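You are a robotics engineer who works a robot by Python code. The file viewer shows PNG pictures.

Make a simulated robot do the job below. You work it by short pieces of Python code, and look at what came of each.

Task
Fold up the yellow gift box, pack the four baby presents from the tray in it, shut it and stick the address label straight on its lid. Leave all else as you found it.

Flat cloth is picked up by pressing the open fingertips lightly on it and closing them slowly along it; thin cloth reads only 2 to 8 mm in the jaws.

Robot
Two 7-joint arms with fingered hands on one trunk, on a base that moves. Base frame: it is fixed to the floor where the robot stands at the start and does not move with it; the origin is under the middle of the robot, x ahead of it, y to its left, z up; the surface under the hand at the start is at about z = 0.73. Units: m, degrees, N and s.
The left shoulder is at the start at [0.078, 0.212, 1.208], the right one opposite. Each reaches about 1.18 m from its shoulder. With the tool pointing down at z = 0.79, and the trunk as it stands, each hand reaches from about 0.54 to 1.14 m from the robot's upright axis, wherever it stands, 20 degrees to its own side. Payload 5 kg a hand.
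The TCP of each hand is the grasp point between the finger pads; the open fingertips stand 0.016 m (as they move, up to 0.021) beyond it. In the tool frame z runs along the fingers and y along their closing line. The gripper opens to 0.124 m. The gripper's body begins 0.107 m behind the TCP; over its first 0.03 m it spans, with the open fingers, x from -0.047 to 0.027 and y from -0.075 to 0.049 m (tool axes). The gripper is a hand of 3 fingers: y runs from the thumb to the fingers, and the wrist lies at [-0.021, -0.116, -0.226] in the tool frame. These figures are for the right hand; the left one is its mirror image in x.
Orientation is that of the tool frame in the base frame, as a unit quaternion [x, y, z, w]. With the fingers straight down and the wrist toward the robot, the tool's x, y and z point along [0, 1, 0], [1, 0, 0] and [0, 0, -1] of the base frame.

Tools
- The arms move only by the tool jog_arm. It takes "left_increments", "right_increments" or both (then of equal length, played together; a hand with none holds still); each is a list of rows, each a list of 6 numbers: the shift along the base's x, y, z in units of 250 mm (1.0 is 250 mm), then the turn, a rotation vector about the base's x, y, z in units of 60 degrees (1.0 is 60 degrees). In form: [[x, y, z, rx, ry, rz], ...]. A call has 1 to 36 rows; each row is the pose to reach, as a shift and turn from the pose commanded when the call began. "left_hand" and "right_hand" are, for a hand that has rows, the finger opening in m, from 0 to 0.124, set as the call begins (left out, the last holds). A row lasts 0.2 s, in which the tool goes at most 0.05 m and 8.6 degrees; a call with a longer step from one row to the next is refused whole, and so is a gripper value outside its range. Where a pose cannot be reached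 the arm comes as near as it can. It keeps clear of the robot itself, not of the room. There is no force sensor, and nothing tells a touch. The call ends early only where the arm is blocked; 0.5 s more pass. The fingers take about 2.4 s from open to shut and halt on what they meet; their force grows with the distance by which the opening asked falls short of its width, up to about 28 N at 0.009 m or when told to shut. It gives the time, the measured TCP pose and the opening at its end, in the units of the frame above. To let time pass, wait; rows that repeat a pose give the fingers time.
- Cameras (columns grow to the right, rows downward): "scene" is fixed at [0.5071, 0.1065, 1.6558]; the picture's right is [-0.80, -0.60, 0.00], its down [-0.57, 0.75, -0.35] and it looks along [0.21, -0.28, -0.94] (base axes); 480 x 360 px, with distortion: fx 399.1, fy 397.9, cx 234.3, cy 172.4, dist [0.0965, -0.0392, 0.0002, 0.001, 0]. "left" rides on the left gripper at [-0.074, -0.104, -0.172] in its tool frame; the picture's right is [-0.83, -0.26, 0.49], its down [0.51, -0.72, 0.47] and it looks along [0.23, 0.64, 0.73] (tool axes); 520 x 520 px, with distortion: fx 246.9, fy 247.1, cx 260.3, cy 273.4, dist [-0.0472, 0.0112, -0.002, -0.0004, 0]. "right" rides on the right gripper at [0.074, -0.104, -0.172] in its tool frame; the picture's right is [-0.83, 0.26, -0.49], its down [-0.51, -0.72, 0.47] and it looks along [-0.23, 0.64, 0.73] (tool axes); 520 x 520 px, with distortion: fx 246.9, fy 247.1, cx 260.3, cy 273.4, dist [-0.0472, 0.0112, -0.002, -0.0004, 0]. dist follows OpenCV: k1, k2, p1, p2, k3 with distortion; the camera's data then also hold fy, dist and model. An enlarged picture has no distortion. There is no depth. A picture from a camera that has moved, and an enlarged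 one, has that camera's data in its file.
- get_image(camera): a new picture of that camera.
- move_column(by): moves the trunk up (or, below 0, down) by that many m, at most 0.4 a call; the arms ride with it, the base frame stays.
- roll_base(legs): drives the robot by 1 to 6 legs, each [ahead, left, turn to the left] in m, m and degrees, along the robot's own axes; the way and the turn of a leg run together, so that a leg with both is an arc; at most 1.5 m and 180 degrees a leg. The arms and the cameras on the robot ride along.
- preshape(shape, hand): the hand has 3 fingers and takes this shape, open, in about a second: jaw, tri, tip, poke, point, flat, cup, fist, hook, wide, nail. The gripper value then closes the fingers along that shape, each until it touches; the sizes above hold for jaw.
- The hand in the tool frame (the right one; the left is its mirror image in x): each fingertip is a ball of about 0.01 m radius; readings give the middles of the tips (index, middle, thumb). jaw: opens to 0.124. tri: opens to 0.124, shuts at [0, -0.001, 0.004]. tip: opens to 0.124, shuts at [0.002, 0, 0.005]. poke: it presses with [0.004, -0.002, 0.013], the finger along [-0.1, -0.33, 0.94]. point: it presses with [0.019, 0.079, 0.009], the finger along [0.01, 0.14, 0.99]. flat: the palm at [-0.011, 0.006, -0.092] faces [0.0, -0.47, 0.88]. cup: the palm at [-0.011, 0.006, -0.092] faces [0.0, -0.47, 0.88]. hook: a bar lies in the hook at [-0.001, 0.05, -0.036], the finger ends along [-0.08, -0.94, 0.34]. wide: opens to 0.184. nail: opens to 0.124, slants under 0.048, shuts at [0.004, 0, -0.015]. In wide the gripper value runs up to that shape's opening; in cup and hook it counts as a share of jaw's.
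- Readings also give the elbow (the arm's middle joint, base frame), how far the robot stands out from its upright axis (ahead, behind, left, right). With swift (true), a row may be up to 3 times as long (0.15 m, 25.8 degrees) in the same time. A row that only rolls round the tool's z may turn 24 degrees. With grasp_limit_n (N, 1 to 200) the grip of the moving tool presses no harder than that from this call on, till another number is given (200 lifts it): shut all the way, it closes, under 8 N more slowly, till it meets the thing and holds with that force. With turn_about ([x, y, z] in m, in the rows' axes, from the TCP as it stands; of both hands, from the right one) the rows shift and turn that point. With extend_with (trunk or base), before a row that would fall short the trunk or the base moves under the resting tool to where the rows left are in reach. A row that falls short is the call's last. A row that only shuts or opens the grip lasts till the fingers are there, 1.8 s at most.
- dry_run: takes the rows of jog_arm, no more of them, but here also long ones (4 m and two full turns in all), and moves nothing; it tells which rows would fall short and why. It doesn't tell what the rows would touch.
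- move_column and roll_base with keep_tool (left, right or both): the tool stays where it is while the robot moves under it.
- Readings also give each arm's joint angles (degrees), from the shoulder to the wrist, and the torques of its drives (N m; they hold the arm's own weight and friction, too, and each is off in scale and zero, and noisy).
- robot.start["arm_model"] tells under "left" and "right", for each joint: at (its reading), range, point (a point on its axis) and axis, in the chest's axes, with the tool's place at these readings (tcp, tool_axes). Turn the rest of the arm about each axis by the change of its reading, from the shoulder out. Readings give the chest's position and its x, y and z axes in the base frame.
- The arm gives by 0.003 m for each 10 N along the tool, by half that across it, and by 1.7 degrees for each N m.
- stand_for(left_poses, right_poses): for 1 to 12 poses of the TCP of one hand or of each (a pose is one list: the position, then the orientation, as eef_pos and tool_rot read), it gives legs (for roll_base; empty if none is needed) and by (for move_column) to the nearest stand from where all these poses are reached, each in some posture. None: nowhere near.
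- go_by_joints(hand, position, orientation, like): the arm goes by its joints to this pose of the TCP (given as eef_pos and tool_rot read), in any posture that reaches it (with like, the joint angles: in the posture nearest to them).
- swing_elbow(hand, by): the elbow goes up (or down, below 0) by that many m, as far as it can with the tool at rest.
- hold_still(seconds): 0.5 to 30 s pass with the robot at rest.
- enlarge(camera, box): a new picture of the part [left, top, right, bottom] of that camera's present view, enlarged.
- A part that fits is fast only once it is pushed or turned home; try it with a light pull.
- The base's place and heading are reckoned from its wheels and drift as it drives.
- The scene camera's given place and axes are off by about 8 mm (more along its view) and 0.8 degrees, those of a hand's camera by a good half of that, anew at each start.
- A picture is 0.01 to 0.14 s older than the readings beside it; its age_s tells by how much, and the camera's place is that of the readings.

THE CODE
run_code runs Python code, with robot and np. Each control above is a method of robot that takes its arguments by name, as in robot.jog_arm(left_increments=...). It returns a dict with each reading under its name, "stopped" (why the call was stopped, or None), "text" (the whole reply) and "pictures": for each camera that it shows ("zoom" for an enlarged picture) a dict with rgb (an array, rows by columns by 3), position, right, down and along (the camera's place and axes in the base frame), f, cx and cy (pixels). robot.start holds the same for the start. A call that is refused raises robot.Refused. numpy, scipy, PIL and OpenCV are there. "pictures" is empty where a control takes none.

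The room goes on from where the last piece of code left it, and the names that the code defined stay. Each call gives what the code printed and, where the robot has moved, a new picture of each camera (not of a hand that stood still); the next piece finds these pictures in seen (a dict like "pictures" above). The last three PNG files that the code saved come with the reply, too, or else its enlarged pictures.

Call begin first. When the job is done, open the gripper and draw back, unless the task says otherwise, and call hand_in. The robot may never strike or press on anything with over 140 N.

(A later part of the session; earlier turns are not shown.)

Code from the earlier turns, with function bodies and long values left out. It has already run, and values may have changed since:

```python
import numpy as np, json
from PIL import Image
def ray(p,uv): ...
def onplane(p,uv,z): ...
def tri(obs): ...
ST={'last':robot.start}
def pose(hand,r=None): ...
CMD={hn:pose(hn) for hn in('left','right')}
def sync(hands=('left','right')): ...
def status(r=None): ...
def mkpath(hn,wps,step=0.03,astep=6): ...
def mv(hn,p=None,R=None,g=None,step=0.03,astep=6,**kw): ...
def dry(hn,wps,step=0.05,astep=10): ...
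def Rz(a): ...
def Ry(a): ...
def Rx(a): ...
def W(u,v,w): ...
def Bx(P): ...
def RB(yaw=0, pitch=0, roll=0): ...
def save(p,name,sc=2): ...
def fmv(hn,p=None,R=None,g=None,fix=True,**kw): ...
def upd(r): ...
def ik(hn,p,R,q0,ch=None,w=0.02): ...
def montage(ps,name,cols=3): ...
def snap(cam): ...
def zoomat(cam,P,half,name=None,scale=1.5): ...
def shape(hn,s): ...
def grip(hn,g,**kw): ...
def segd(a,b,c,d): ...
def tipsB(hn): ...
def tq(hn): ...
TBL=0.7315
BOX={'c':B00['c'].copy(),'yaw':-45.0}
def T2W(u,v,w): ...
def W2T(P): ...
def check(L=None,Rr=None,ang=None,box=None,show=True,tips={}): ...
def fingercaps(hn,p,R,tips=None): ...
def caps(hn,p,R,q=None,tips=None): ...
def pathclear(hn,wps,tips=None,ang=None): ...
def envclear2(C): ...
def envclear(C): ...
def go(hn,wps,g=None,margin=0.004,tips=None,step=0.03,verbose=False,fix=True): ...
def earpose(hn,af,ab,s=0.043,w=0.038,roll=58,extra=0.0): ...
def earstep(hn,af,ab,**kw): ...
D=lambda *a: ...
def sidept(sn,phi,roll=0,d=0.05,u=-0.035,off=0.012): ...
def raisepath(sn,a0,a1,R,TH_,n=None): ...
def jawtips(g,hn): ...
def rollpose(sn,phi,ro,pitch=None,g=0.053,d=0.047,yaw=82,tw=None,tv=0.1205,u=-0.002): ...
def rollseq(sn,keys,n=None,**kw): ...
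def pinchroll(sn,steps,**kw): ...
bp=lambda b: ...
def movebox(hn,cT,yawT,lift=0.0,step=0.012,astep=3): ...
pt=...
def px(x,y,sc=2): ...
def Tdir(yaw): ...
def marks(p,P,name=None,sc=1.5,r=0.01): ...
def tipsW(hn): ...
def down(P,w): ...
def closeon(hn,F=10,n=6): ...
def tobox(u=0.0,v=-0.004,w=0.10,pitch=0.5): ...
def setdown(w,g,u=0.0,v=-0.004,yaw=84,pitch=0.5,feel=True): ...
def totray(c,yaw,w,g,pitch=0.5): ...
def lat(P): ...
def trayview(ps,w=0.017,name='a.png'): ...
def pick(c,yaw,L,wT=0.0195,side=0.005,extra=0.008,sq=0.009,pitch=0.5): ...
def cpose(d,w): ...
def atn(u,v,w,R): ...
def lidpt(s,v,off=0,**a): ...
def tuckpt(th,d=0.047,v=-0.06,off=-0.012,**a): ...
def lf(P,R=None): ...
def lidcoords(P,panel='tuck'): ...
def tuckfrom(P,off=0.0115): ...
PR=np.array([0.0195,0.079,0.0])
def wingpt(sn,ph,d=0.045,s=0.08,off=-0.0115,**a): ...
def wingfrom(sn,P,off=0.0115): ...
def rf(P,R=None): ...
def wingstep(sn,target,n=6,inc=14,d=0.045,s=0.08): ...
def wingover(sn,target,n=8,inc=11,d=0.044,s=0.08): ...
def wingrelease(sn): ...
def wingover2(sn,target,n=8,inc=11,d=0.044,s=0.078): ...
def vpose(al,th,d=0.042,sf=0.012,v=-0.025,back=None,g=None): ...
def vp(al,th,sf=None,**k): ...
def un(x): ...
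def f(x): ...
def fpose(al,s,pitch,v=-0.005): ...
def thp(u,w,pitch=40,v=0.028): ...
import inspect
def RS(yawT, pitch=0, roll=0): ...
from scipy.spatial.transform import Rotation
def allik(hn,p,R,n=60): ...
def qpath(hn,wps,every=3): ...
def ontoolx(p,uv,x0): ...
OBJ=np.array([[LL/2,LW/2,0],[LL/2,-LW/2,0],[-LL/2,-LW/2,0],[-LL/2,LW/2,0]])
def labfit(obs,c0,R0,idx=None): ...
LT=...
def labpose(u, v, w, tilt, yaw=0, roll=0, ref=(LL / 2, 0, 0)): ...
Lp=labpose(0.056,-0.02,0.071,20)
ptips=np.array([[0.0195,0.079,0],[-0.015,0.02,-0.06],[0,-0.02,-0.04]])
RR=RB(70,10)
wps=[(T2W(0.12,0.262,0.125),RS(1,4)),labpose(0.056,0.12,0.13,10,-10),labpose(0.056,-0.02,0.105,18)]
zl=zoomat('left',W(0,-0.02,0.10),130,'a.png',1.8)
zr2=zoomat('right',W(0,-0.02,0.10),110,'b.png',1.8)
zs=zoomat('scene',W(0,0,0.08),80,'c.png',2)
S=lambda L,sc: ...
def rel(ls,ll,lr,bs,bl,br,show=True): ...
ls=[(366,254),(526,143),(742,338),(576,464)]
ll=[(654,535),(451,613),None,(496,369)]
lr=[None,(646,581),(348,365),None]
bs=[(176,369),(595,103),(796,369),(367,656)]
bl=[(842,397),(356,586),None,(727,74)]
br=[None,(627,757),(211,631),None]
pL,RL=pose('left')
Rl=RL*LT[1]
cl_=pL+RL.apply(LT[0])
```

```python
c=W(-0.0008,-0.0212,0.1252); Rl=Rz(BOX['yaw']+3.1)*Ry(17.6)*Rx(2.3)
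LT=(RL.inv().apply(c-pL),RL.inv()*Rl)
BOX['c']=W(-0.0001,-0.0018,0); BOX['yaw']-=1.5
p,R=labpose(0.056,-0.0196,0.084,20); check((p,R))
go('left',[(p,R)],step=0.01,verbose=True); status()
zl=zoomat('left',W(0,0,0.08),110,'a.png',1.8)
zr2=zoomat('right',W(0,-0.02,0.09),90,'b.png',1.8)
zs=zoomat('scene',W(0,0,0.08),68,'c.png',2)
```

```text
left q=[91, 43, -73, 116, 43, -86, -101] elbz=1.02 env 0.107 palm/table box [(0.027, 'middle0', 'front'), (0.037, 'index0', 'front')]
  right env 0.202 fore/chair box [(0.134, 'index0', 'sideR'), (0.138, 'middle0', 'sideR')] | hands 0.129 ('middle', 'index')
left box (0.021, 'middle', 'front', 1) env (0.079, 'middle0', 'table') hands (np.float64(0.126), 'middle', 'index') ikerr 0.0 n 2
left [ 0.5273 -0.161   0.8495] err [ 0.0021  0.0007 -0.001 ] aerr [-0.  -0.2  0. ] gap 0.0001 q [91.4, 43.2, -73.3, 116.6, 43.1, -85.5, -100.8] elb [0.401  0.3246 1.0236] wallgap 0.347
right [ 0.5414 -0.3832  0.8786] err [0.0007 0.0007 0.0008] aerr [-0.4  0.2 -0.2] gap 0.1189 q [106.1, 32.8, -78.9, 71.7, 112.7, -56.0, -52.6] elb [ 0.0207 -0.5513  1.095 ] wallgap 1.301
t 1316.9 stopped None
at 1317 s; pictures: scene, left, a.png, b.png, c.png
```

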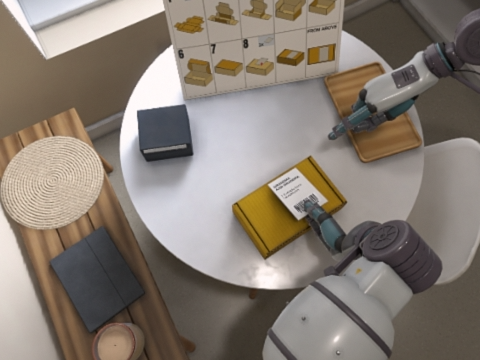

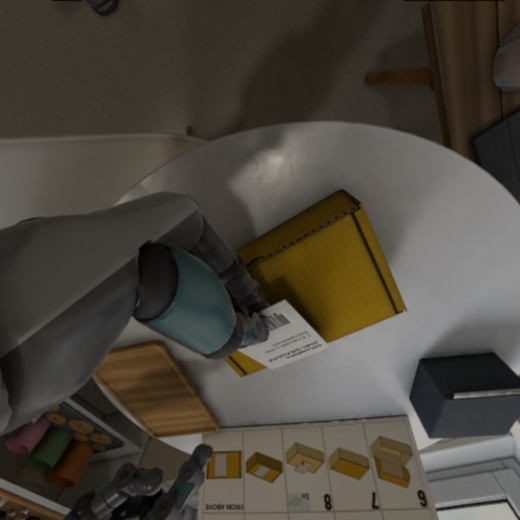

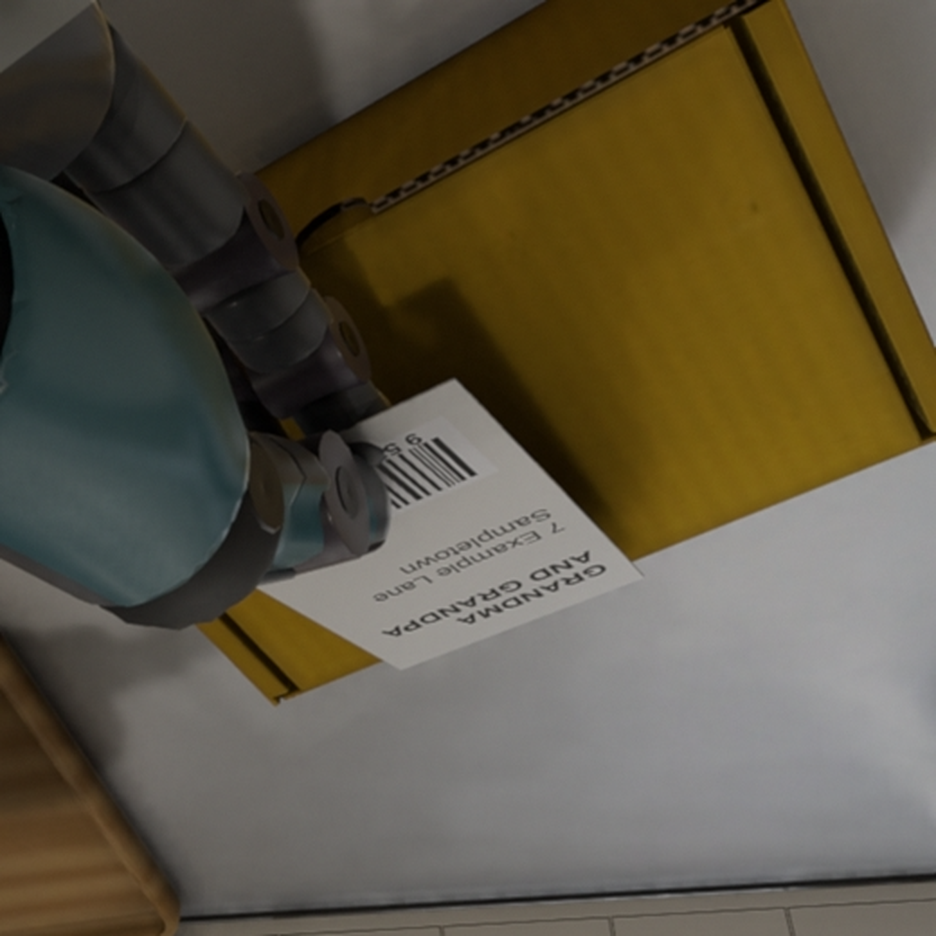

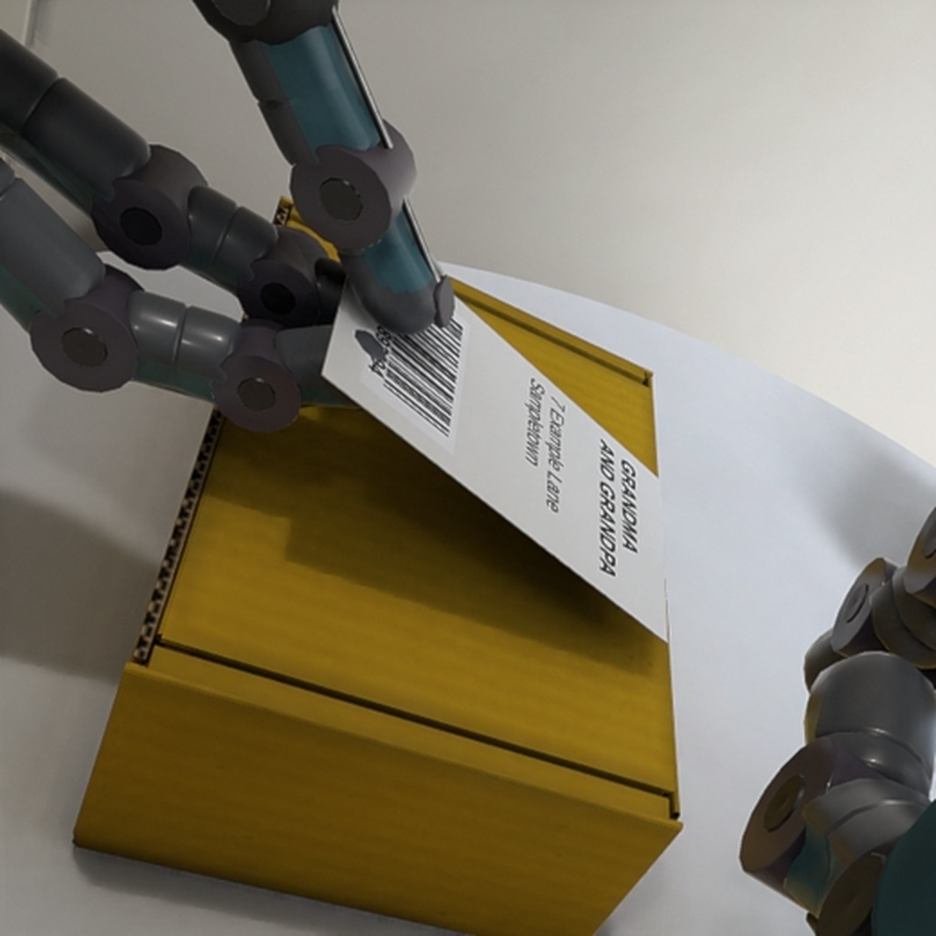

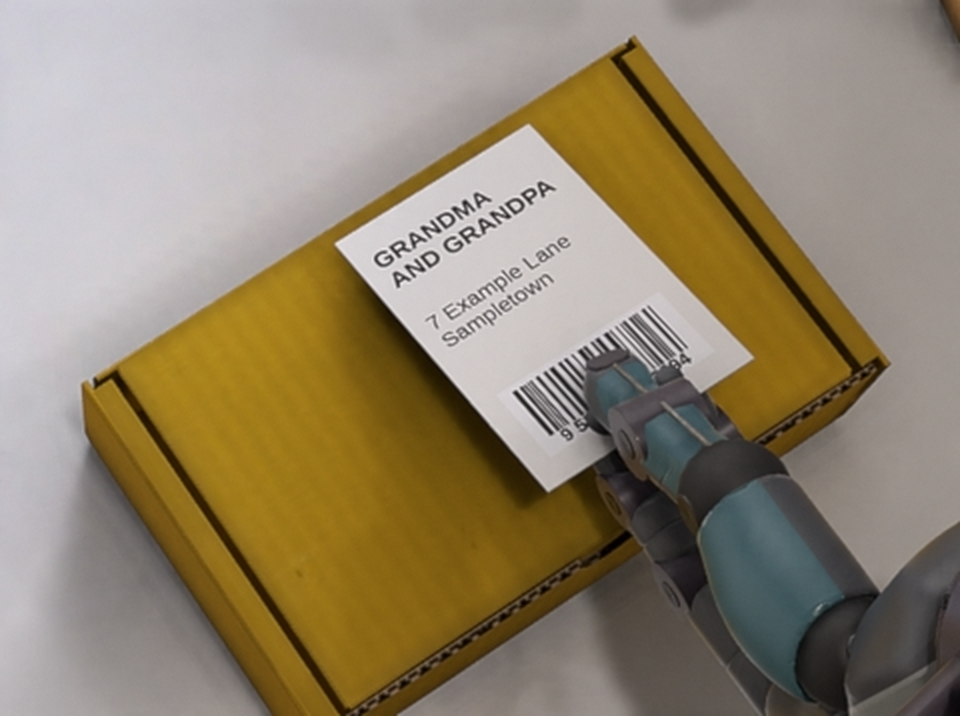

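```python
ls=[(335,243),(528,124),(755,357),(548,492)]; ll=[(645,575),(403,669),None,(454,379)]; lr=[None,(669,643),(321,374),None]
bs=[(119,368),(611,54),(852,367),(346,709)]; bl=[(920,439),(297,692),None,(725,26)]; br=[(643,371),(675,793),(161,636),None]
rel(ls,ll,lr,bs,bl,br)
pL,RL=pose('left'); Rl=RL*LT[1]; cl_=pL+RL.apply(LT[0])
print('pred',[Bx(cl_+Rl.apply(o)).round(4) for o in OBJ])
for nm,o in [('left',[(zl,S(ll,1.8))]),('scene',[(zs,S(ls,2))]),('all',[(zl,S(ll,1.8)),(zs,S(ls,2)),(zr2,S(lr,1.8))])]:
    c,R,e=labfit(o,cl_,Rl); print(nm,Bx(c).round(4),(Rz(-BOX['yaw'])*R).as_euler('ZYX',degrees=True).round(1),e)
print([Bx(onplane(zs,a,TBL+0.070)).round(4) for a in S(bs,2)])
for nm,uv in [('DIP',(255,395)),('DIPb',(262,431)),('PIP',(86,347)),('PIPb',(88,392))]:
    d=ray(zr2,px(*uv,1.8)); o=np.array(zr2['position']); ob=Bx(o); db=Bx(o+d)-ob; print(nm,(ob+db*(-0.042-ob[1])/db[1]).round(4))
```

```text
label FL [('s+l', array([0.0584, 0.0207, 0.0821]), np.float64(0.0016))]
label FR [('s+l', array([ 0.0583, -0.0556,  0.0816]), np.float64(0.0011)), ('s+r', array([ 0.0579, -0.0553,  0.0871]), np.float64(0.0013)), ('l+r', array([ 0.0588, -0.0533,  0.084 ]), np.float64(0.0021))]
label NR [('s+r', array([-0.049 , -0.0556,  0.1255]), np.float64(0.0013))]
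label NL [('s+l', array([-0.0492,  0.0204,  0.119 ]), np.float64(0.0015))]
lid FL [('s+l', array([0.0642, 0.0995, 0.0682]), np.float64(0.0018)), ('s+r', array([0.0612, 0.0994, 0.0785]), np.float64(0.0011)), ('l+r', array([0.059 , 0.1008, 0.0756]), np.float64(0.0024))]
lid FR [('s+l', array([ 0.0667, -0.0992,  0.0667]), np.float64(0.0)), ('s+r', array([ 0.0658, -0.0972,  0.073 ]), np.float64(0.0007)), ('l+r', array([ 0.0655, -0.0966,  0.0707]), np.float64(0.0021))]
lid NR [('s+r', array([-0.0627, -0.097 ,  0.0731]), np.float64(0.0008))]
lid NL [('s+l', array([-0.0656,  0.0994,  0.0683]), np.float64(0.0014))]
pred [array([0.0579, 0.0199, 0.0835]), array([ 0.0579, -0.0561,  0.0834]), array([-0.0494, -0.0562,  0.122 ]), array([-0.0494,  0.0198,  0.122 ])]
left [ 0.0027 -0.0152  0.1026] [ 0.  19.6  0.1] 0.0
scene [ 0.0035 -0.0177  0.1056] [ 0.1 19.8  0.9] 0.19
all [ 0.0041 -0.0168  0.1036] [ 0.2 20.3 -1.5] 2.76
[array([0.0644, 0.098 , 0.07  ]), array([ 0.0659, -0.098 ,  0.07  ]), array([-0.0631, -0.0982,  0.07  ]), array([-0.0649,  0.0985,  0.07  ])]
DIP [-0.0588 -0.042   0.1042]
DIPb [-0.0549 -0.042   0.0951]
PIP [-0.0941 -0.042   0.0992]
PIPb [-0.0918 -0.042   0.0875]
at 1317 s; pictures: none, as the robot has not moved
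```

```python
pm,Rm_=pose('left')
pt=pm+D(-0.0015,-0.002,-0.006); sync(['left']); fmv('left',pt,R,step=0.004)
pt=pm+D(-0.0015,-0.002,-0.0135); fmv('left',pt,R,step=0.003)
print('left err',Rz(-BOX['yaw']).apply(pose('left')[0]-pt).round(4))
PR2=np.array(ST['last']['right_fingertips'][0]); print(PR2)
rp=lambda u,v,w,R=RR:(W(u,v,w)-R.apply(PR2),R)
go('right',[rp(0.046,-0.06,0.13),rp(0.046,-0.02,0.105)],verbose=True,step=0.02)
print(tipsB('right'))
zl=zoomat('left',W(0.02,-0.02,0.08),80,'a.png',1.8)
zr2=zoomat('right',W(0.02,-0.02,0.09),110,'b.png',1.8)
zs=zoomat('scene',W(0,0,0.08),68,'c.png',2)
```

```text
NOTE {'stopped in row 16 (left hand)': 'the arm was blocked; the commanded pose is now the measured one'}
STOPPED: stopped in row 16 (left hand): the arm was blocked; the commanded pose is now the measured one
Traceback (most recent call last):
  File "code216", line 2, in <module>
    pt=pm+D(-0.0015,-0.002,-0.006); sync(['left']); fmv('left',pt,R,step=0.004)
                                                    ~~~^^^^^^^^^^^^^^^^^^^^^^^^
  File "code12", line 16, in fmv
    sync([hn]); r=mv(hn,p,R,g,**kw)
                  ~~^^^^^^^^^^^^^^^
  File "code6", line 60, in mv
    return play(**{hn:path,hn[0]+'g':g},**kw)
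  File "code16", line 27, in play
    print('STOPPED:',r['stopped']); sync([hn for hn in P if P[hn] is not None]); raise RuntimeError('stopped or short')
                                                                                 ^^^^^^^^^^^^^^^^^^^^^^^^^^^^^^^^^^^^^^
RuntimeError: stopped or short
at 1323 s; pictures: scene, left
```

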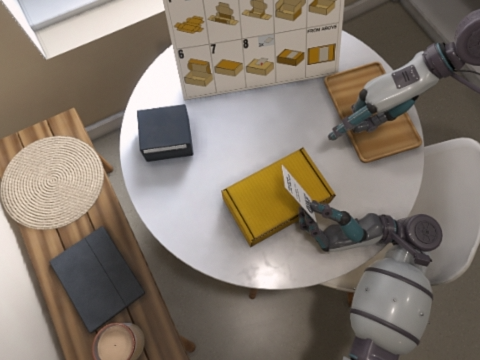

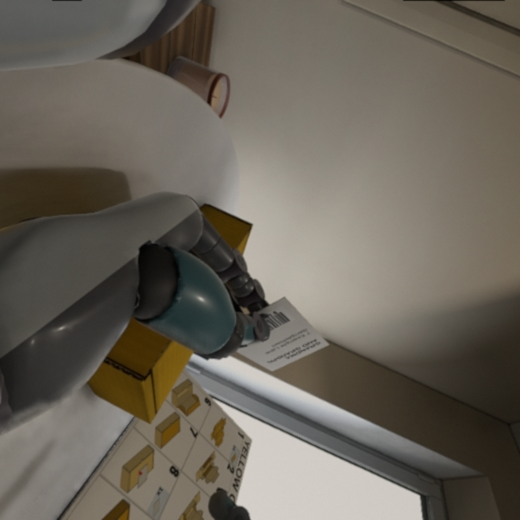

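```python
status(); print(ST['last']['text'][:1500])
pb,Rb=pose('left'); q=np.array(ST['last']['left_joint angles'])
C=caps('left',pb,Rb,q)
for k,(a,b,r) in C.items(): print(k,W2T(a).round(3),W2T(b).round(3),r,envclear2({k:(a,b,r)}))
print(tq('left'))
for c in ('left','right','scene'):
    p_=snap(c); save(p_,c+'.png',1.8 if c!='scene' else 2.4)
```

```text
left [ 0.5235 -0.1629  0.8496] err [0. 0. 0.] aerr [0. 0. 0.] gap 0.0001 q [59.5, 10.8, -55.9, 82.0, -69.9, -109.2, -127.9] elb [0.2156 0.1516 0.7888] wallgap 0.582
right [ 0.5404 -0.3813  0.8795] err [-0.0003  0.0026  0.0017] aerr [-0.5  0.1 -0.2] gap 0.1189 q [106.0, 32.8, -78.9, 71.7, 112.7, -55.9, -52.6] elb [ 0.0207 -0.5513  1.095 ] wallgap 1.301
t 1322.8 stopped stopped in row 16 (left hand): the arm was blocked; the commanded pose is now the measured one
time: 1322.8
left_eef_pos: [0.5235, -0.1629, 0.8496]
left_tool_rot: [-0.189, 0.395, -0.311, 0.843]
left_finger_gap: 0.0001
left_shape: jaw
left_fingertips: [[-0.0088, 0.0058, 0.0051], [0.0157, 0.0077, 0.0044], [-0.0006, -0.0092, 0.0027]]
left_joint angles: [59.5, 10.8, -55.9, 82.0, -69.9, -109.2, -127.9]
left_joint torques: [33.12, -2.26, 8.61, 9.32, -1.53, 0.24, -0.23]
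left_elbow: [0.2156, 0.1516, 0.7888]
right_eef_pos: [0.5404, -0.3813, 0.8795]
right_tool_rot: [0.334, 0.939, 0.078, 0.03]
right_finger_gap: 0.1189
right_shape: point
right_fingertips: [[0.0199, 0.0779, -0.0004], [-0.0143, -0.0097, -0.0706], [0.0228, 0.0372, -0.0328]]
right_joint angles: [106.0, 32.8, -78.9, 71.7, 112.7, -55.9, -52.6]
right_joint torques: [45.65, 0.2, 19.84, 1.75, 1.22, 0.68, 0.26]
right_elbow: [0.0207, -0.5513, 1.095]
left joints allow a turn about the tool's z of: [60.0, -280.0]
trunk travel left (down, up): [-0.389, 0.175]
robot x, y, heading: [-0.2034, 0.0672, -28.2]
stands out: [0.923, 0.275, 0.364, 0.53]
chest position: [-0.1478, 0.0387, 1.2033]
chest axes: [[0.7608, -0.4067, -0.5057], [0.4714, 0.8819, 0.0], [0.446, -0.2384, 0.8627]]
stopped in row 16 (left hand): the arm was blocked; the commanded pose is now the measured one
palm [-0.102 -0.082  0.03 ] [-0.099 -0.19   0.056] 0.033 (-0.003, 'palm', 'table')
cam [-0.168 -0.226  0.112] [-0.168 -0.226  0.112] 0.024 (0.079, 'cam', 'chair')
mount [-0.168 -0.226  0.112] [-0.113 -0.223  0.052] 0.012 (0.04, 'mount', 'table')
index [-0.078 -0.04   0.079] [-0.046 -0.029  0.123] 0.012 (0.067, 'index', 'table')
middle [-0.059 -0.025  0.059] [-0.027 -0.031  0.108] 0.012 (0.047, 'middle', 'table')
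thumb [-0.062 -0.1    0.105] [-0.037 -0.043  0.125] 0.012 (0.093, 'thumb', 'table')
wrist [-0.11  -0.271  0.062] [-0.103 -0.263  0.002] 0.058 (-0.041, 'wrist', 'table')
w2 [-0.107 -0.267  0.032] [-0.099 -0.19   0.056] 0.04 (-0.002, 'w2', 'table')
fore [-0.482 -0.032  0.056] [-0.222 -0.188  0.03 ] 0.085 (-0.002, 'fore', 'table')
index0 [-0.109 -0.06   0.038] [-0.078 -0.04   0.079] 0.014 (0.024, 'index0', 'table')
middle0 [-0.089 -0.064  0.024] [-0.059 -0.025  0.059] 0.014 (0.01, 'middle0', 'table')
thumb0 [-0.097 -0.138  0.065] [-0.062 -0.1    0.105] 0.018 (0.047, 'thumb0', 'table')
[33.12 -2.26  8.61  9.32 -1.53  0.24 -0.23]
at 1323 s; pictures: left.png, right.png, scene.png
```

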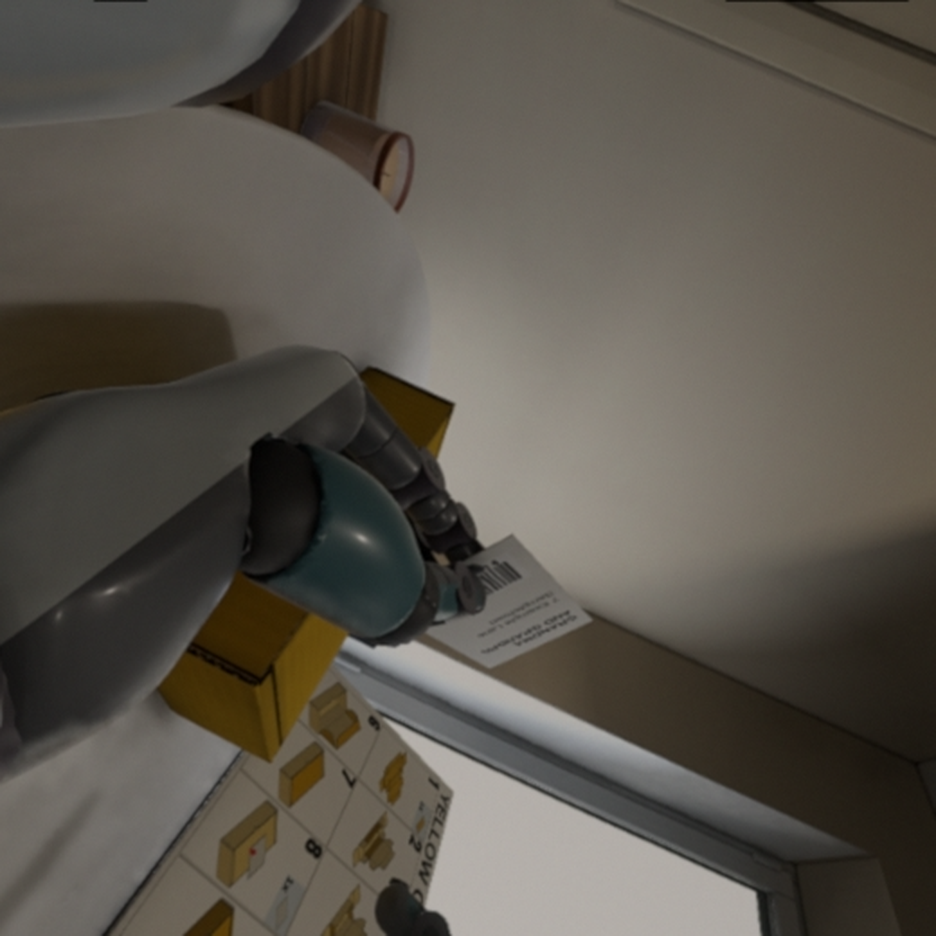

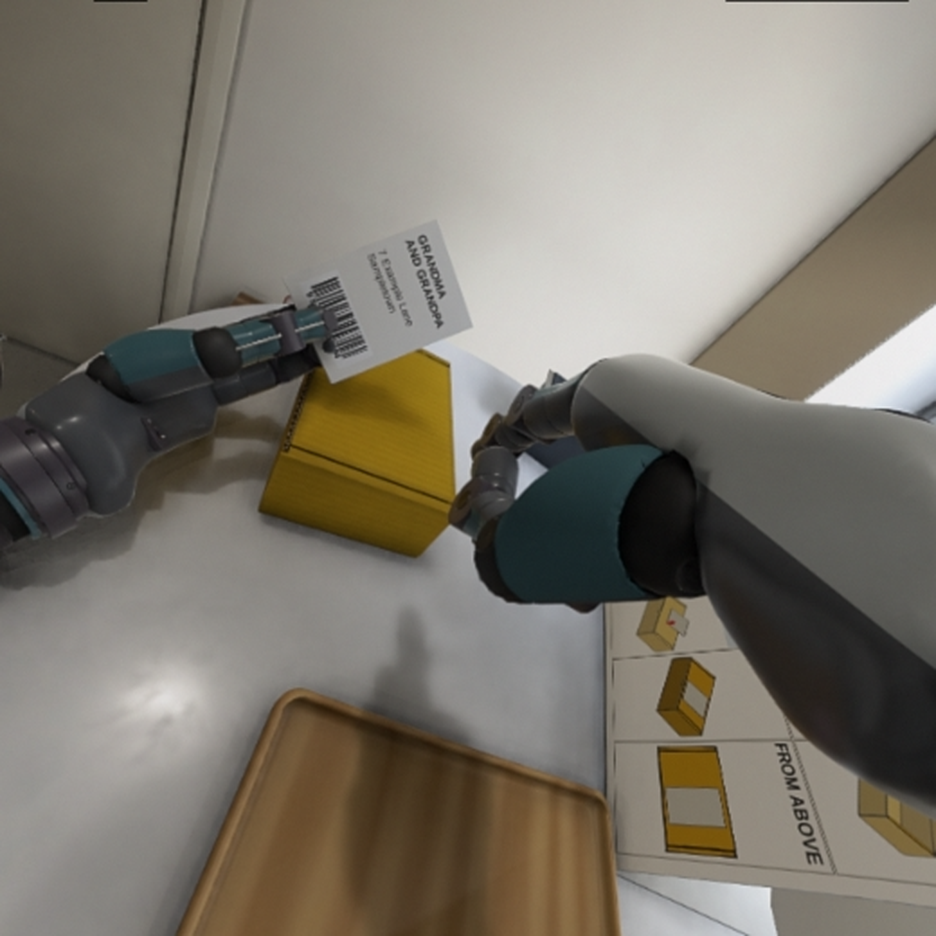

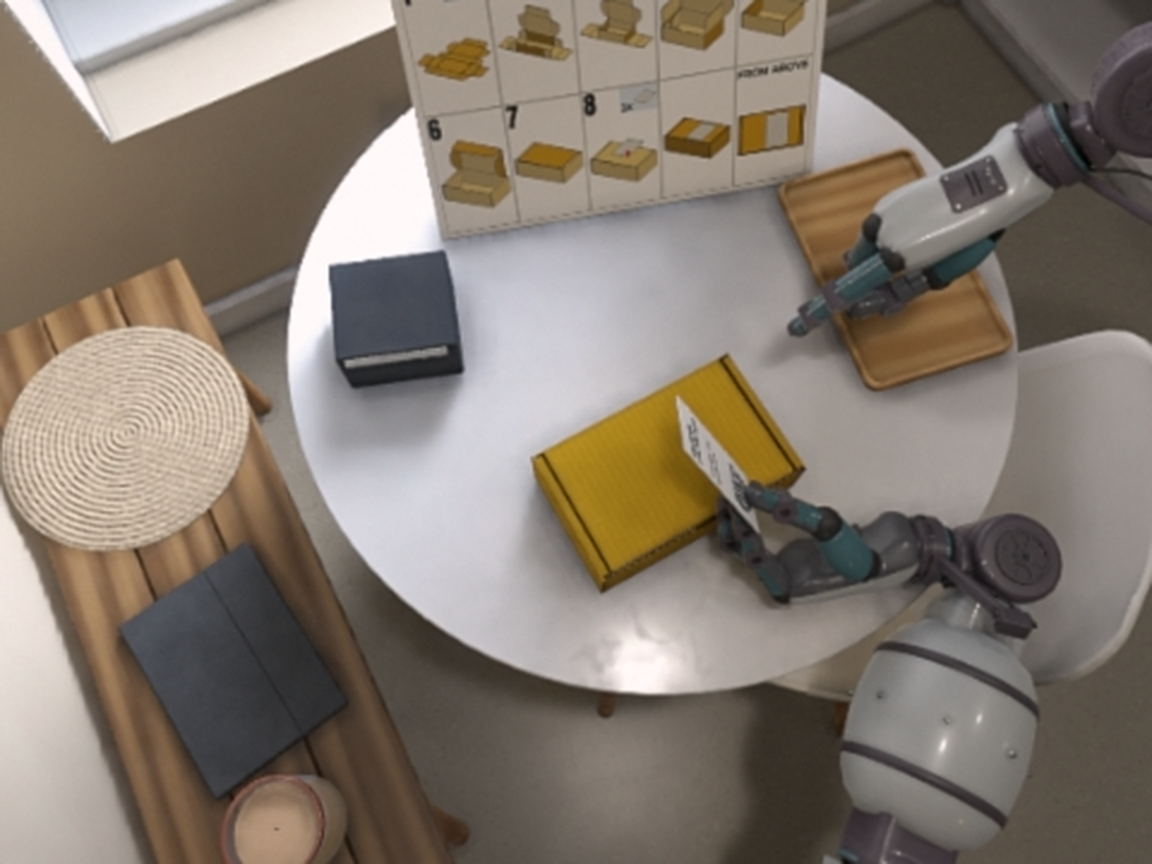

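```python
def trend(hn,wps,every=2):
    q=np.array(ST['last'][hn+'_joint angles']); path=mkpath(hn,wps,0.015,5); oh='left' if hn=='right' else 'right'
    Co=caps(oh,*CMD[oh],np.array(ST['last'][oh+'_joint angles']))
    for i,(p_,R_) in enumerate(path):
        q,e,el=ik(hn,p_,R_,q)
        if i%every==0 or i==len(path)-1:
            C=caps(hn,p_,R_,q); h=min((round(segd(a[0],a[1],b[0],b[1])-a[2]-b[2],3),k1,k2) for k1,a in C.items() for k2,b in Co.items())
            print(i,q.round(0),round(e,4),el.round(2),envclear2(C),h)
sync(['left']); pb,Rb=CMD['left']
up=pb+D(-0.02,-0.005,0.11)
trend('left',[(up,Rb)])
r=mv('left',pb+D(-0.008,-0.003,0.03),Rb,step=0.01); status()
r=mv('left',up,Rb,step=0.02); status()
RLAB=labpose(0.056,-0.0196,0.084,20)[1]
trend('left',[(up,RLAB)])
```

```text
0 [  60.   11.  -56.   84.  -70. -110. -130.] 0.0 [0.22 0.15 0.79] (-0.032, 'wrist', 'table') (np.float64(0.13), 'thumb', 'index')
2 [  60.   12.  -56.   88.  -71. -111. -133.] 0.0 [0.22 0.16 0.79] (-0.007, 'wrist', 'table') (np.float64(0.128), 'middle', 'index')
4 [  61.   12.  -56.   91.  -71. -112. -137.] 0.0 [0.23 0.16 0.8 ] (0.016, 'wrist', 'chair') (np.float64(0.131), 'middle', 'index')
6 [  62.   12.  -55.   94.  -72. -112. -140.] 0.0 [0.23 0.16 0.8 ] (0.024, 'wrist', 'chair') (np.float64(0.137), 'middle', 'index')
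7 [  62.   12.  -55.   96.  -73. -112. -142.] 0.0 [0.23 0.16 0.8 ] (0.031, 'wrist', 'chair') (np.float64(0.14), 'middle', 'index0')
left [ 0.5156 -0.1627  0.879 ] err [ 0.0006  0.0002 -0.0006] aerr [ 0.1  0.3 -0.1] gap 0.0001 q [57.9, 10.0, -52.6, 86.4, -73.4, -107.9, -132.9] elb [0.2028 0.1554 0.7813] wallgap 0.584
right [ 0.5414 -0.3825  0.8782] err [0.0007 0.0014 0.0004] aerr [-0.4  0.2 -0.2] gap 0.1189 q [106.1, 32.8, -78.9, 71.7, 112.7, -56.0, -52.6] elb [ 0.0207 -0.5513  1.095 ] wallgap 1.301
t 1323.9 stopped None
left [ 0.5047 -0.1618  0.9577] err [ 0.0017 -0.0012 -0.0019] aerr [ 0.1  0.3 -0.1] gap 0.0001 q [59.3, 10.4, -50.9, 95.6, -75.3, -108.7, -143.3] elb [0.2134 0.1502 0.7876] wallgap 0.584
right [ 0.5414 -0.3825  0.8781] err [0.0007 0.0014 0.0003] aerr [-0.4  0.2 -0.2] gap 0.1189 q [106.1, 32.8, -78.9, 71.7, 112.7, -56.0, -52.6] elb [ 0.0207 -0.5513  1.095 ] wallgap 1.301
t 1325.4 stopped None
0 [  59.   10.  -50.   98.  -72. -108. -144.] 0.0 [0.21 0.15 0.78] (0.034, 'fore', 'chair') (np.float64(0.14), 'middle', 'index')
2 [  57.    8.  -47.  104.  -65. -108. -147.] 0.0 [0.2  0.14 0.78] (0.047, 'fore', 'chair') (np.float64(0.139), 'middle', 'index')
4 [  56.    7.  -43.  108.  -58. -108. -150.] 0.0 [0.19 0.13 0.77] (0.067, 'fore', 'chair') (np.float64(0.138), 'middle', 'index')
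6 [  55.    5.  -39.  113.  -50. -109. -152.] 0.0 [0.18 0.12 0.77] (0.091, 'fore', 'chair') (np.float64(0.137), 'middle', 'index')
8 [  55.    2.  -34.  116.  -42. -110. -156.] 0.0 [0.17 0.11 0.77] (0.116, 'fore', 'chair') (np.float64(0.137), 'middle', 'index')
10 [  55.   -1.  -28.  119.  -35. -112. -159.] 0.0 [0.16 0.09 0.77] (0.134, 'fore', 'chair') (np.float64(0.137), 'middle', 'index')
12 [  54.   -9.  -19.  121.  -32. -112. -168.] 0.0 [0.12 0.04 0.77] (0.131, 'fore', 'chair') (np.float64(0.137), 'middle', 'index')
14 [  53.  -11.  -13.  122.  -25. -112. -169.] 0.0184 [0.11 0.02 0.78] (0.133, 'fore', 'chair') (np.float64(0.137), 'middle', 'index0')
16 [  53.  -13.   -8.  122.  -16. -112. -169.] 0.0398 [0.1  0.02 0.78] (0.137, 'fore', 'chair') (np.float64(0.138), 'middle', 'index0')
at 1325 s; pictures: scene, left
```

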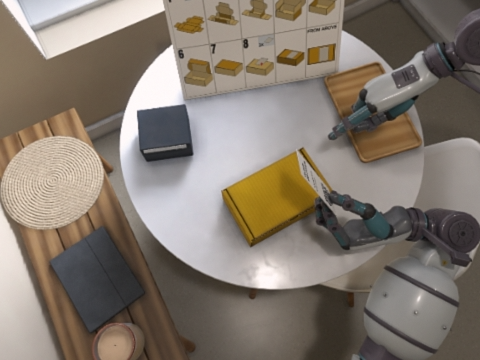

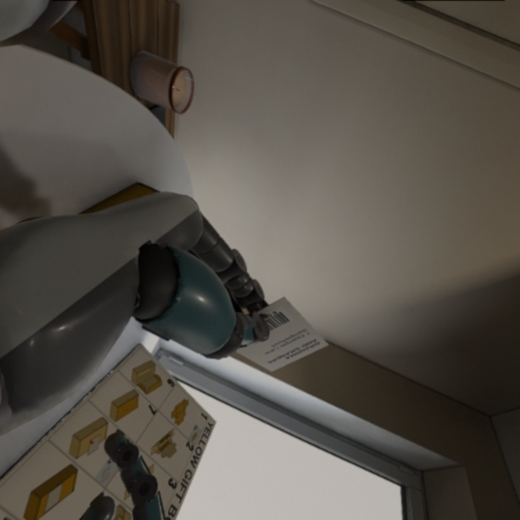

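```python
r=upd(robot.swing_elbow(hand='left',by=0.16)); status(); sync(['left'])
trend('left',[(up+D(0,0.02,0),RLAB)])
print(dry('left',[(up+D(0,0.02,0),RLAB)],astep=6))
```

```text
left [ 0.5049 -0.1599  0.9581] err [ 0.0019  0.0007 -0.0015] aerr [-0.   0.1 -0.1] gap 0.0001 q [64.4, 14.1, -58.3, 95.5, -68.9, -115.0, -140.9] elb [0.2531 0.1616 0.8129] wallgap 0.557
right [ 0.5423 -0.3817  0.8781] err [0.0016 0.0022 0.0003] aerr [-0.4  0.2 -0.2] gap 0.1189 q [106.0, 32.8, -78.9, 71.6, 112.7, -55.9, -52.7] elb [ 0.0229 -0.5525  1.0965] wallgap 1.301
t 1326.2 stopped None
0 [  61.   12.  -54.   98.  -68. -112. -143.] 0.0 [0.23 0.16 0.8 ] (0.038, 'wrist', 'chair') (np.float64(0.14), 'middle', 'index')
2 [  60.   11.  -50.  104.  -61. -111. -145.] 0.0 [0.22 0.16 0.79] (0.059, 'fore', 'chair') (np.float64(0.141), 'middle', 'index')
4 [  59.   10.  -46.  109.  -54. -111. -147.] 0.0 [0.21 0.15 0.79] (0.079, 'fore', 'chair') (np.float64(0.142), 'middle', 'index')
6 [  58.    9.  -42.  113.  -46. -112. -149.] 0.0 [0.2  0.15 0.78] (0.104, 'fore', 'chair') (np.float64(0.143), 'middle', 'index')
8 [  56.    6.  -36.  117.  -39. -112. -153.] 0.0 [0.19 0.13 0.78] (0.129, 'fore', 'chair') (np.float64(0.144), 'middle', 'index')
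10 [  55.    1.  -28.  120.  -33. -112. -159.] 0.0 [0.16 0.1  0.77] (0.144, 'fore', 'chair') (np.float64(0.146), 'middle', 'index')
12 [  53.   -8.  -18.  122.  -31. -112. -168.] 0.0 [0.12 0.05 0.77] (0.14, 'fore', 'chair') (np.float64(0.148), 'middle', 'index')
14 [  53.   -9.  -12.  123.  -22. -112. -169.] 0.0204 [0.11 0.04 0.77] (0.145, 'fore', 'chair') (np.float64(0.15), 'middle', 'index')
16 [  53.  -10.   -7.  124.  -13. -112. -169.] 0.0424 [0.11 0.04 0.77] (0.152, 'fore', 'chair') (np.float64(0.152), 'middle', 'index')
left hand would fall short: row 14, 15 (row 14: joint 6, 7 at its end (1 is at the shoulder); short by 0.002 m and 6.0 degrees; another posture of the arm reaches the last pose; with extend_with the robot looks for a place from which the rows are in reach)
left fingertips at the last pose, as now bent (base frame): [[0.514, -0.137, 0.952], [0.504, -0.159, 0.952], [0.516, -0.144, 0.967]]
at 1326 s; pictures: scene
```

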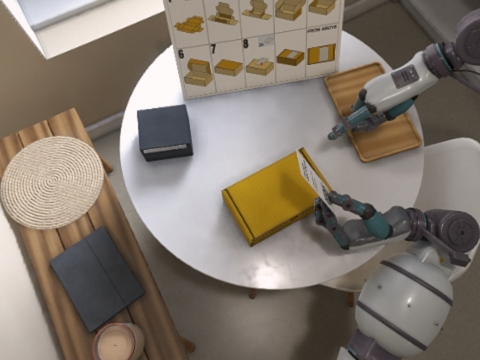

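```python
pb,Rb=CMD['left']
Rmid=Rotation.from_rotvec((RLAB*Rb.inv()).as_rotvec()*0.5)*Rb
RA=RS(15,10)
for wps in ([(T2W(-0.02,0.06,0.21),Rmid),(T2W(0.02,0.13,0.17),RA)],):
    trend('left',wps); print(pathclear('left',wps)); print(dry('left',wps,astep=6))
```

```text
0 [  62.   13.  -54.   98.  -67. -112. -142.] 0.0 [0.24 0.16 0.8 ] (0.044, 'wrist', 'chair') (np.float64(0.141), 'middle', 'index')
2 [  61.   14.  -50.  102.  -58. -109. -142.] 0.0 [0.24 0.17 0.8 ] (0.078, 'wrist', 'chair') (np.float64(0.146), 'middle', 'index')
4 [  60.   15.  -44.  106.  -49. -107. -144.] 0.0 [0.24 0.18 0.8 ] (0.101, 'fore', 'table') (np.float64(0.153), 'middle', 'index')
6 [  60.   15.  -39.  109.  -40. -105. -146.] 0.0 [0.24 0.19 0.8 ] (0.118, 'fore', 'table') (np.float64(0.163), 'middle', 'index')
8 [  59.   15.  -32.  111.  -30. -104. -148.] 0.0 [0.24 0.19 0.8 ] (0.134, 'fore', 'table') (np.float64(0.175), 'middle', 'index')
10 [  58.   17.  -27.  113.  -19.  -99. -151.] 0.0 [0.24 0.21 0.8 ] (0.135, 'middle0', 'table') (np.float64(0.181), 'middle', 'index')
12 [  57.   18.  -21.  113.   -7.  -95. -155.] 0.0 [0.24 0.23 0.8 ] (0.128, 'middle0', 'table') (np.float64(0.189), 'middle', 'index')
14 [  56.   20.  -16.  112.    5.  -90. -159.] 0.0 [0.24 0.25 0.8 ] (0.121, 'middle0', 'table') (np.float64(0.199), 'middle', 'index')
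16 [  56.   22.  -11.  109.   18.  -87. -165.] 0.0 [0.25 0.26 0.81] (0.115, 'middle0', 'table') (np.float64(0.21), 'middle', 'index')
((0.044, 'middle0', 'stripL', 16), (0.044, 'wrist', 'chair'), (np.float64(0.141), 'middle', 'index'), np.float64(5.870694417590772e-06), 17)
every row is in reach
left fingertips at the last pose, as now bent (base frame): [[0.691, -0.083, 0.895], [0.678, -0.104, 0.893], [0.688, -0.09, 0.91]]
at 1326 s; pictures: scene
```

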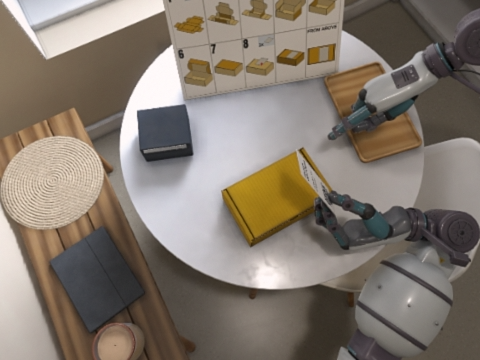

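```python
go('left',[(T2W(-0.02,0.06,0.215),Rmid),(T2W(0.02,0.13,0.18),RA)],verbose=True,step=0.02)
r=upd(robot.swing_elbow(hand='left',by=0.22)); status(); sync(['left'])
pn=snap('scene')
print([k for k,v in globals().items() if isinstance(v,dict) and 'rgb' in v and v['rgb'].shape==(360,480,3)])
p0=robot.start['pictures']['scene']
a=p0['rgb'].astype(float); b=pn['rgb'].astype(float); b*=np.median(a)/np.median(b)
dif=np.clip(np.abs(a-b).max(2)*3,0,255).astype(np.uint8)
montage([np.array(Image.fromarray(x).resize((720,540))) for x in (p0['rgb'],pn['rgb'],np.dstack([dif]*3))],'a.png',2)
zs=zoomat('scene',W(0.02,0.02,0.06),85,'c.png',2)
```

```text
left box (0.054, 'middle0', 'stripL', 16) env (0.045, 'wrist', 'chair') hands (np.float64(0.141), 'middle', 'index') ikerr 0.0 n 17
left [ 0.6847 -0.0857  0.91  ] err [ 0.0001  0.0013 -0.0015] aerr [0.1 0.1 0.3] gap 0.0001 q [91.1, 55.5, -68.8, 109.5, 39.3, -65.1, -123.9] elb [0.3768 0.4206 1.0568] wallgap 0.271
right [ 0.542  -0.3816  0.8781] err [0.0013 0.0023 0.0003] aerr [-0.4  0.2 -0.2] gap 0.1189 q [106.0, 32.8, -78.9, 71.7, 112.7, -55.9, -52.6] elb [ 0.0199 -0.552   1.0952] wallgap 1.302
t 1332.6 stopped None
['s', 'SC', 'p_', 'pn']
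at 1333 s; pictures: scene, left, a.png, c.png
```

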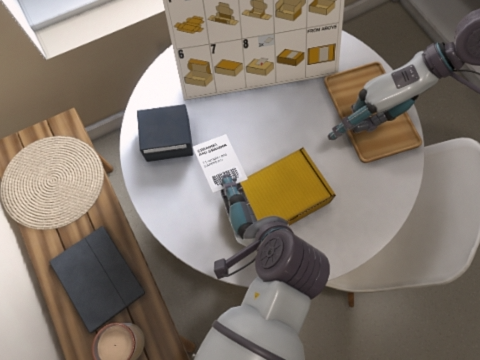

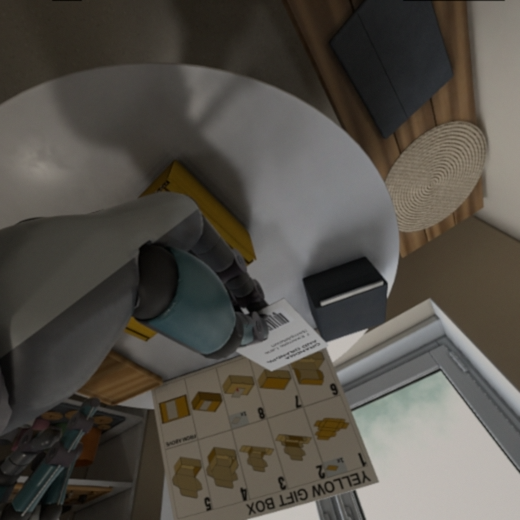

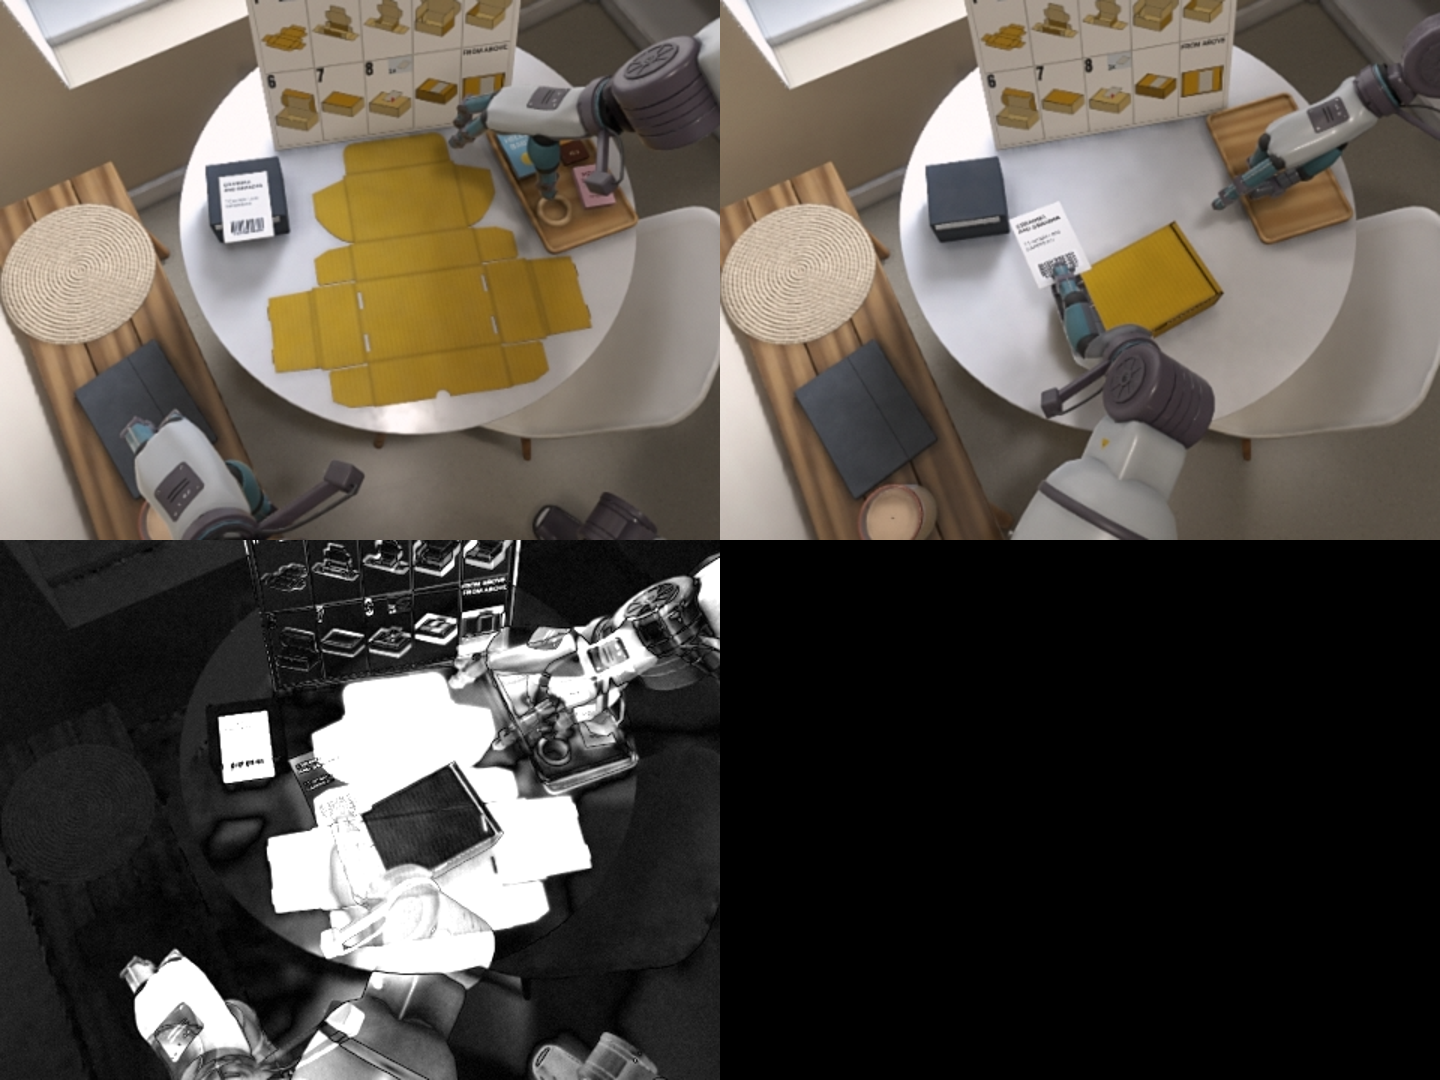

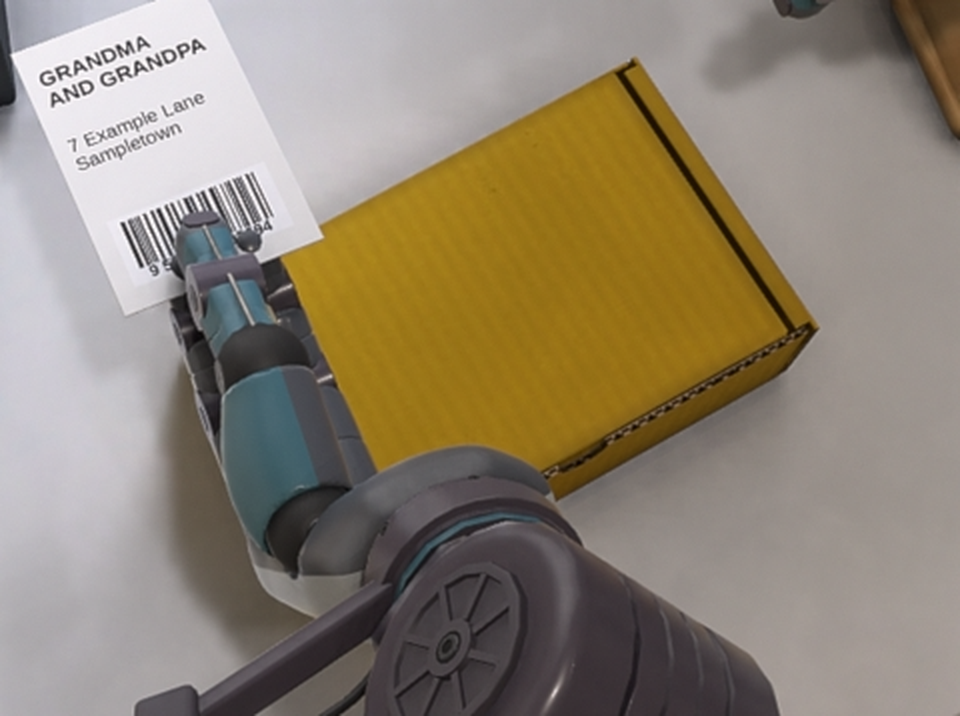

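```python
Pz=lambda x,y,w=0.070,p=None,sc=2:onplane(p or zs,px(x,y,sc),TBL+w)
BR_,FR_,BM_=Pz(614,75),Pz(788,333),Pz(325,224)
ya=np.degrees(np.arctan2(*(BR_-FR_)[[1,0]])); yb=np.degrees(np.arctan2(*(BM_-BR_)[[1,0]]))-90
print(ya,yb,BOX['yaw'],np.linalg.norm(BR_-FR_))
BOX['yaw']=float((ya+yb)/2); c_=(BR_+FR_)/2+Rz(BOX['yaw']).apply([0,0.098,0]); c_[2]=TBL; BOX['c']=c_; print(W2T(c_),BOX['yaw']+45)
def nudge(hn,du=0,dv=0,dw=0,dyaw=0,step=0.004):
    # small move from the commanded pose, orientation kept
    p_,R_=CMD[hn]; assert abs(dyaw)<6 and np.linalg.norm([du,dv,dw])<0.06
    return mv(hn,p_+D(du,dv,dw),Rz(dyaw)*R_,step=step)
tgt=labpose(0.056,-0.0196,0.10,20); print(np.degrees((tgt[1]*CMD['left'][1].inv()).magnitude()))
go('left',[labpose(0.056,-0.0196,0.135,18),tgt],step=0.02,verbose=True); status()
zl=zoomat('left',W(0,0,0.08),120,'a.png',1.8)
zr2=zoomat('right',W(0,-0.02,0.09),90,'b.png',1.8)
zs=zoomat('scene',W(0,0,0.08),74,'c.png',2)
```

```text
-23.95125466756092 -25.036358785636736 -20.467098229710846 0.1289239636493052
[0.0225 0.0173 0.    ] 20.506193273401173
17.0309366632562
left box (0.036, 'middle', 'front', 12) env (0.095, 'middle0', 'table') hands (np.float64(0.112), 'middle', 'index') ikerr 0.0001 n 13
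left [ 0.5601 -0.1639  0.8659] err [-0.     -0.0011 -0.0006] aerr [ 0.  -0.1 -0.1] gap 0.0001 q [91.5, 43.9, -70.1, 113.1, 46.4, -83.0, -109.5] elb [0.3979 0.336  1.028 ] wallgap 0.338
right [ 0.5424 -0.3824  0.8786] err [0.0017 0.0015 0.0008] aerr [-0.4  0.2 -0.2] gap 0.1189 q [106.0, 32.8, -78.9, 71.6, 112.7, -55.9, -52.7] elb [ 0.0219 -0.5501  1.095 ] wallgap 1.299
t 1335.7 stopped None
at 1336 s; pictures: scene, left, a.png, b.png, c.png
```

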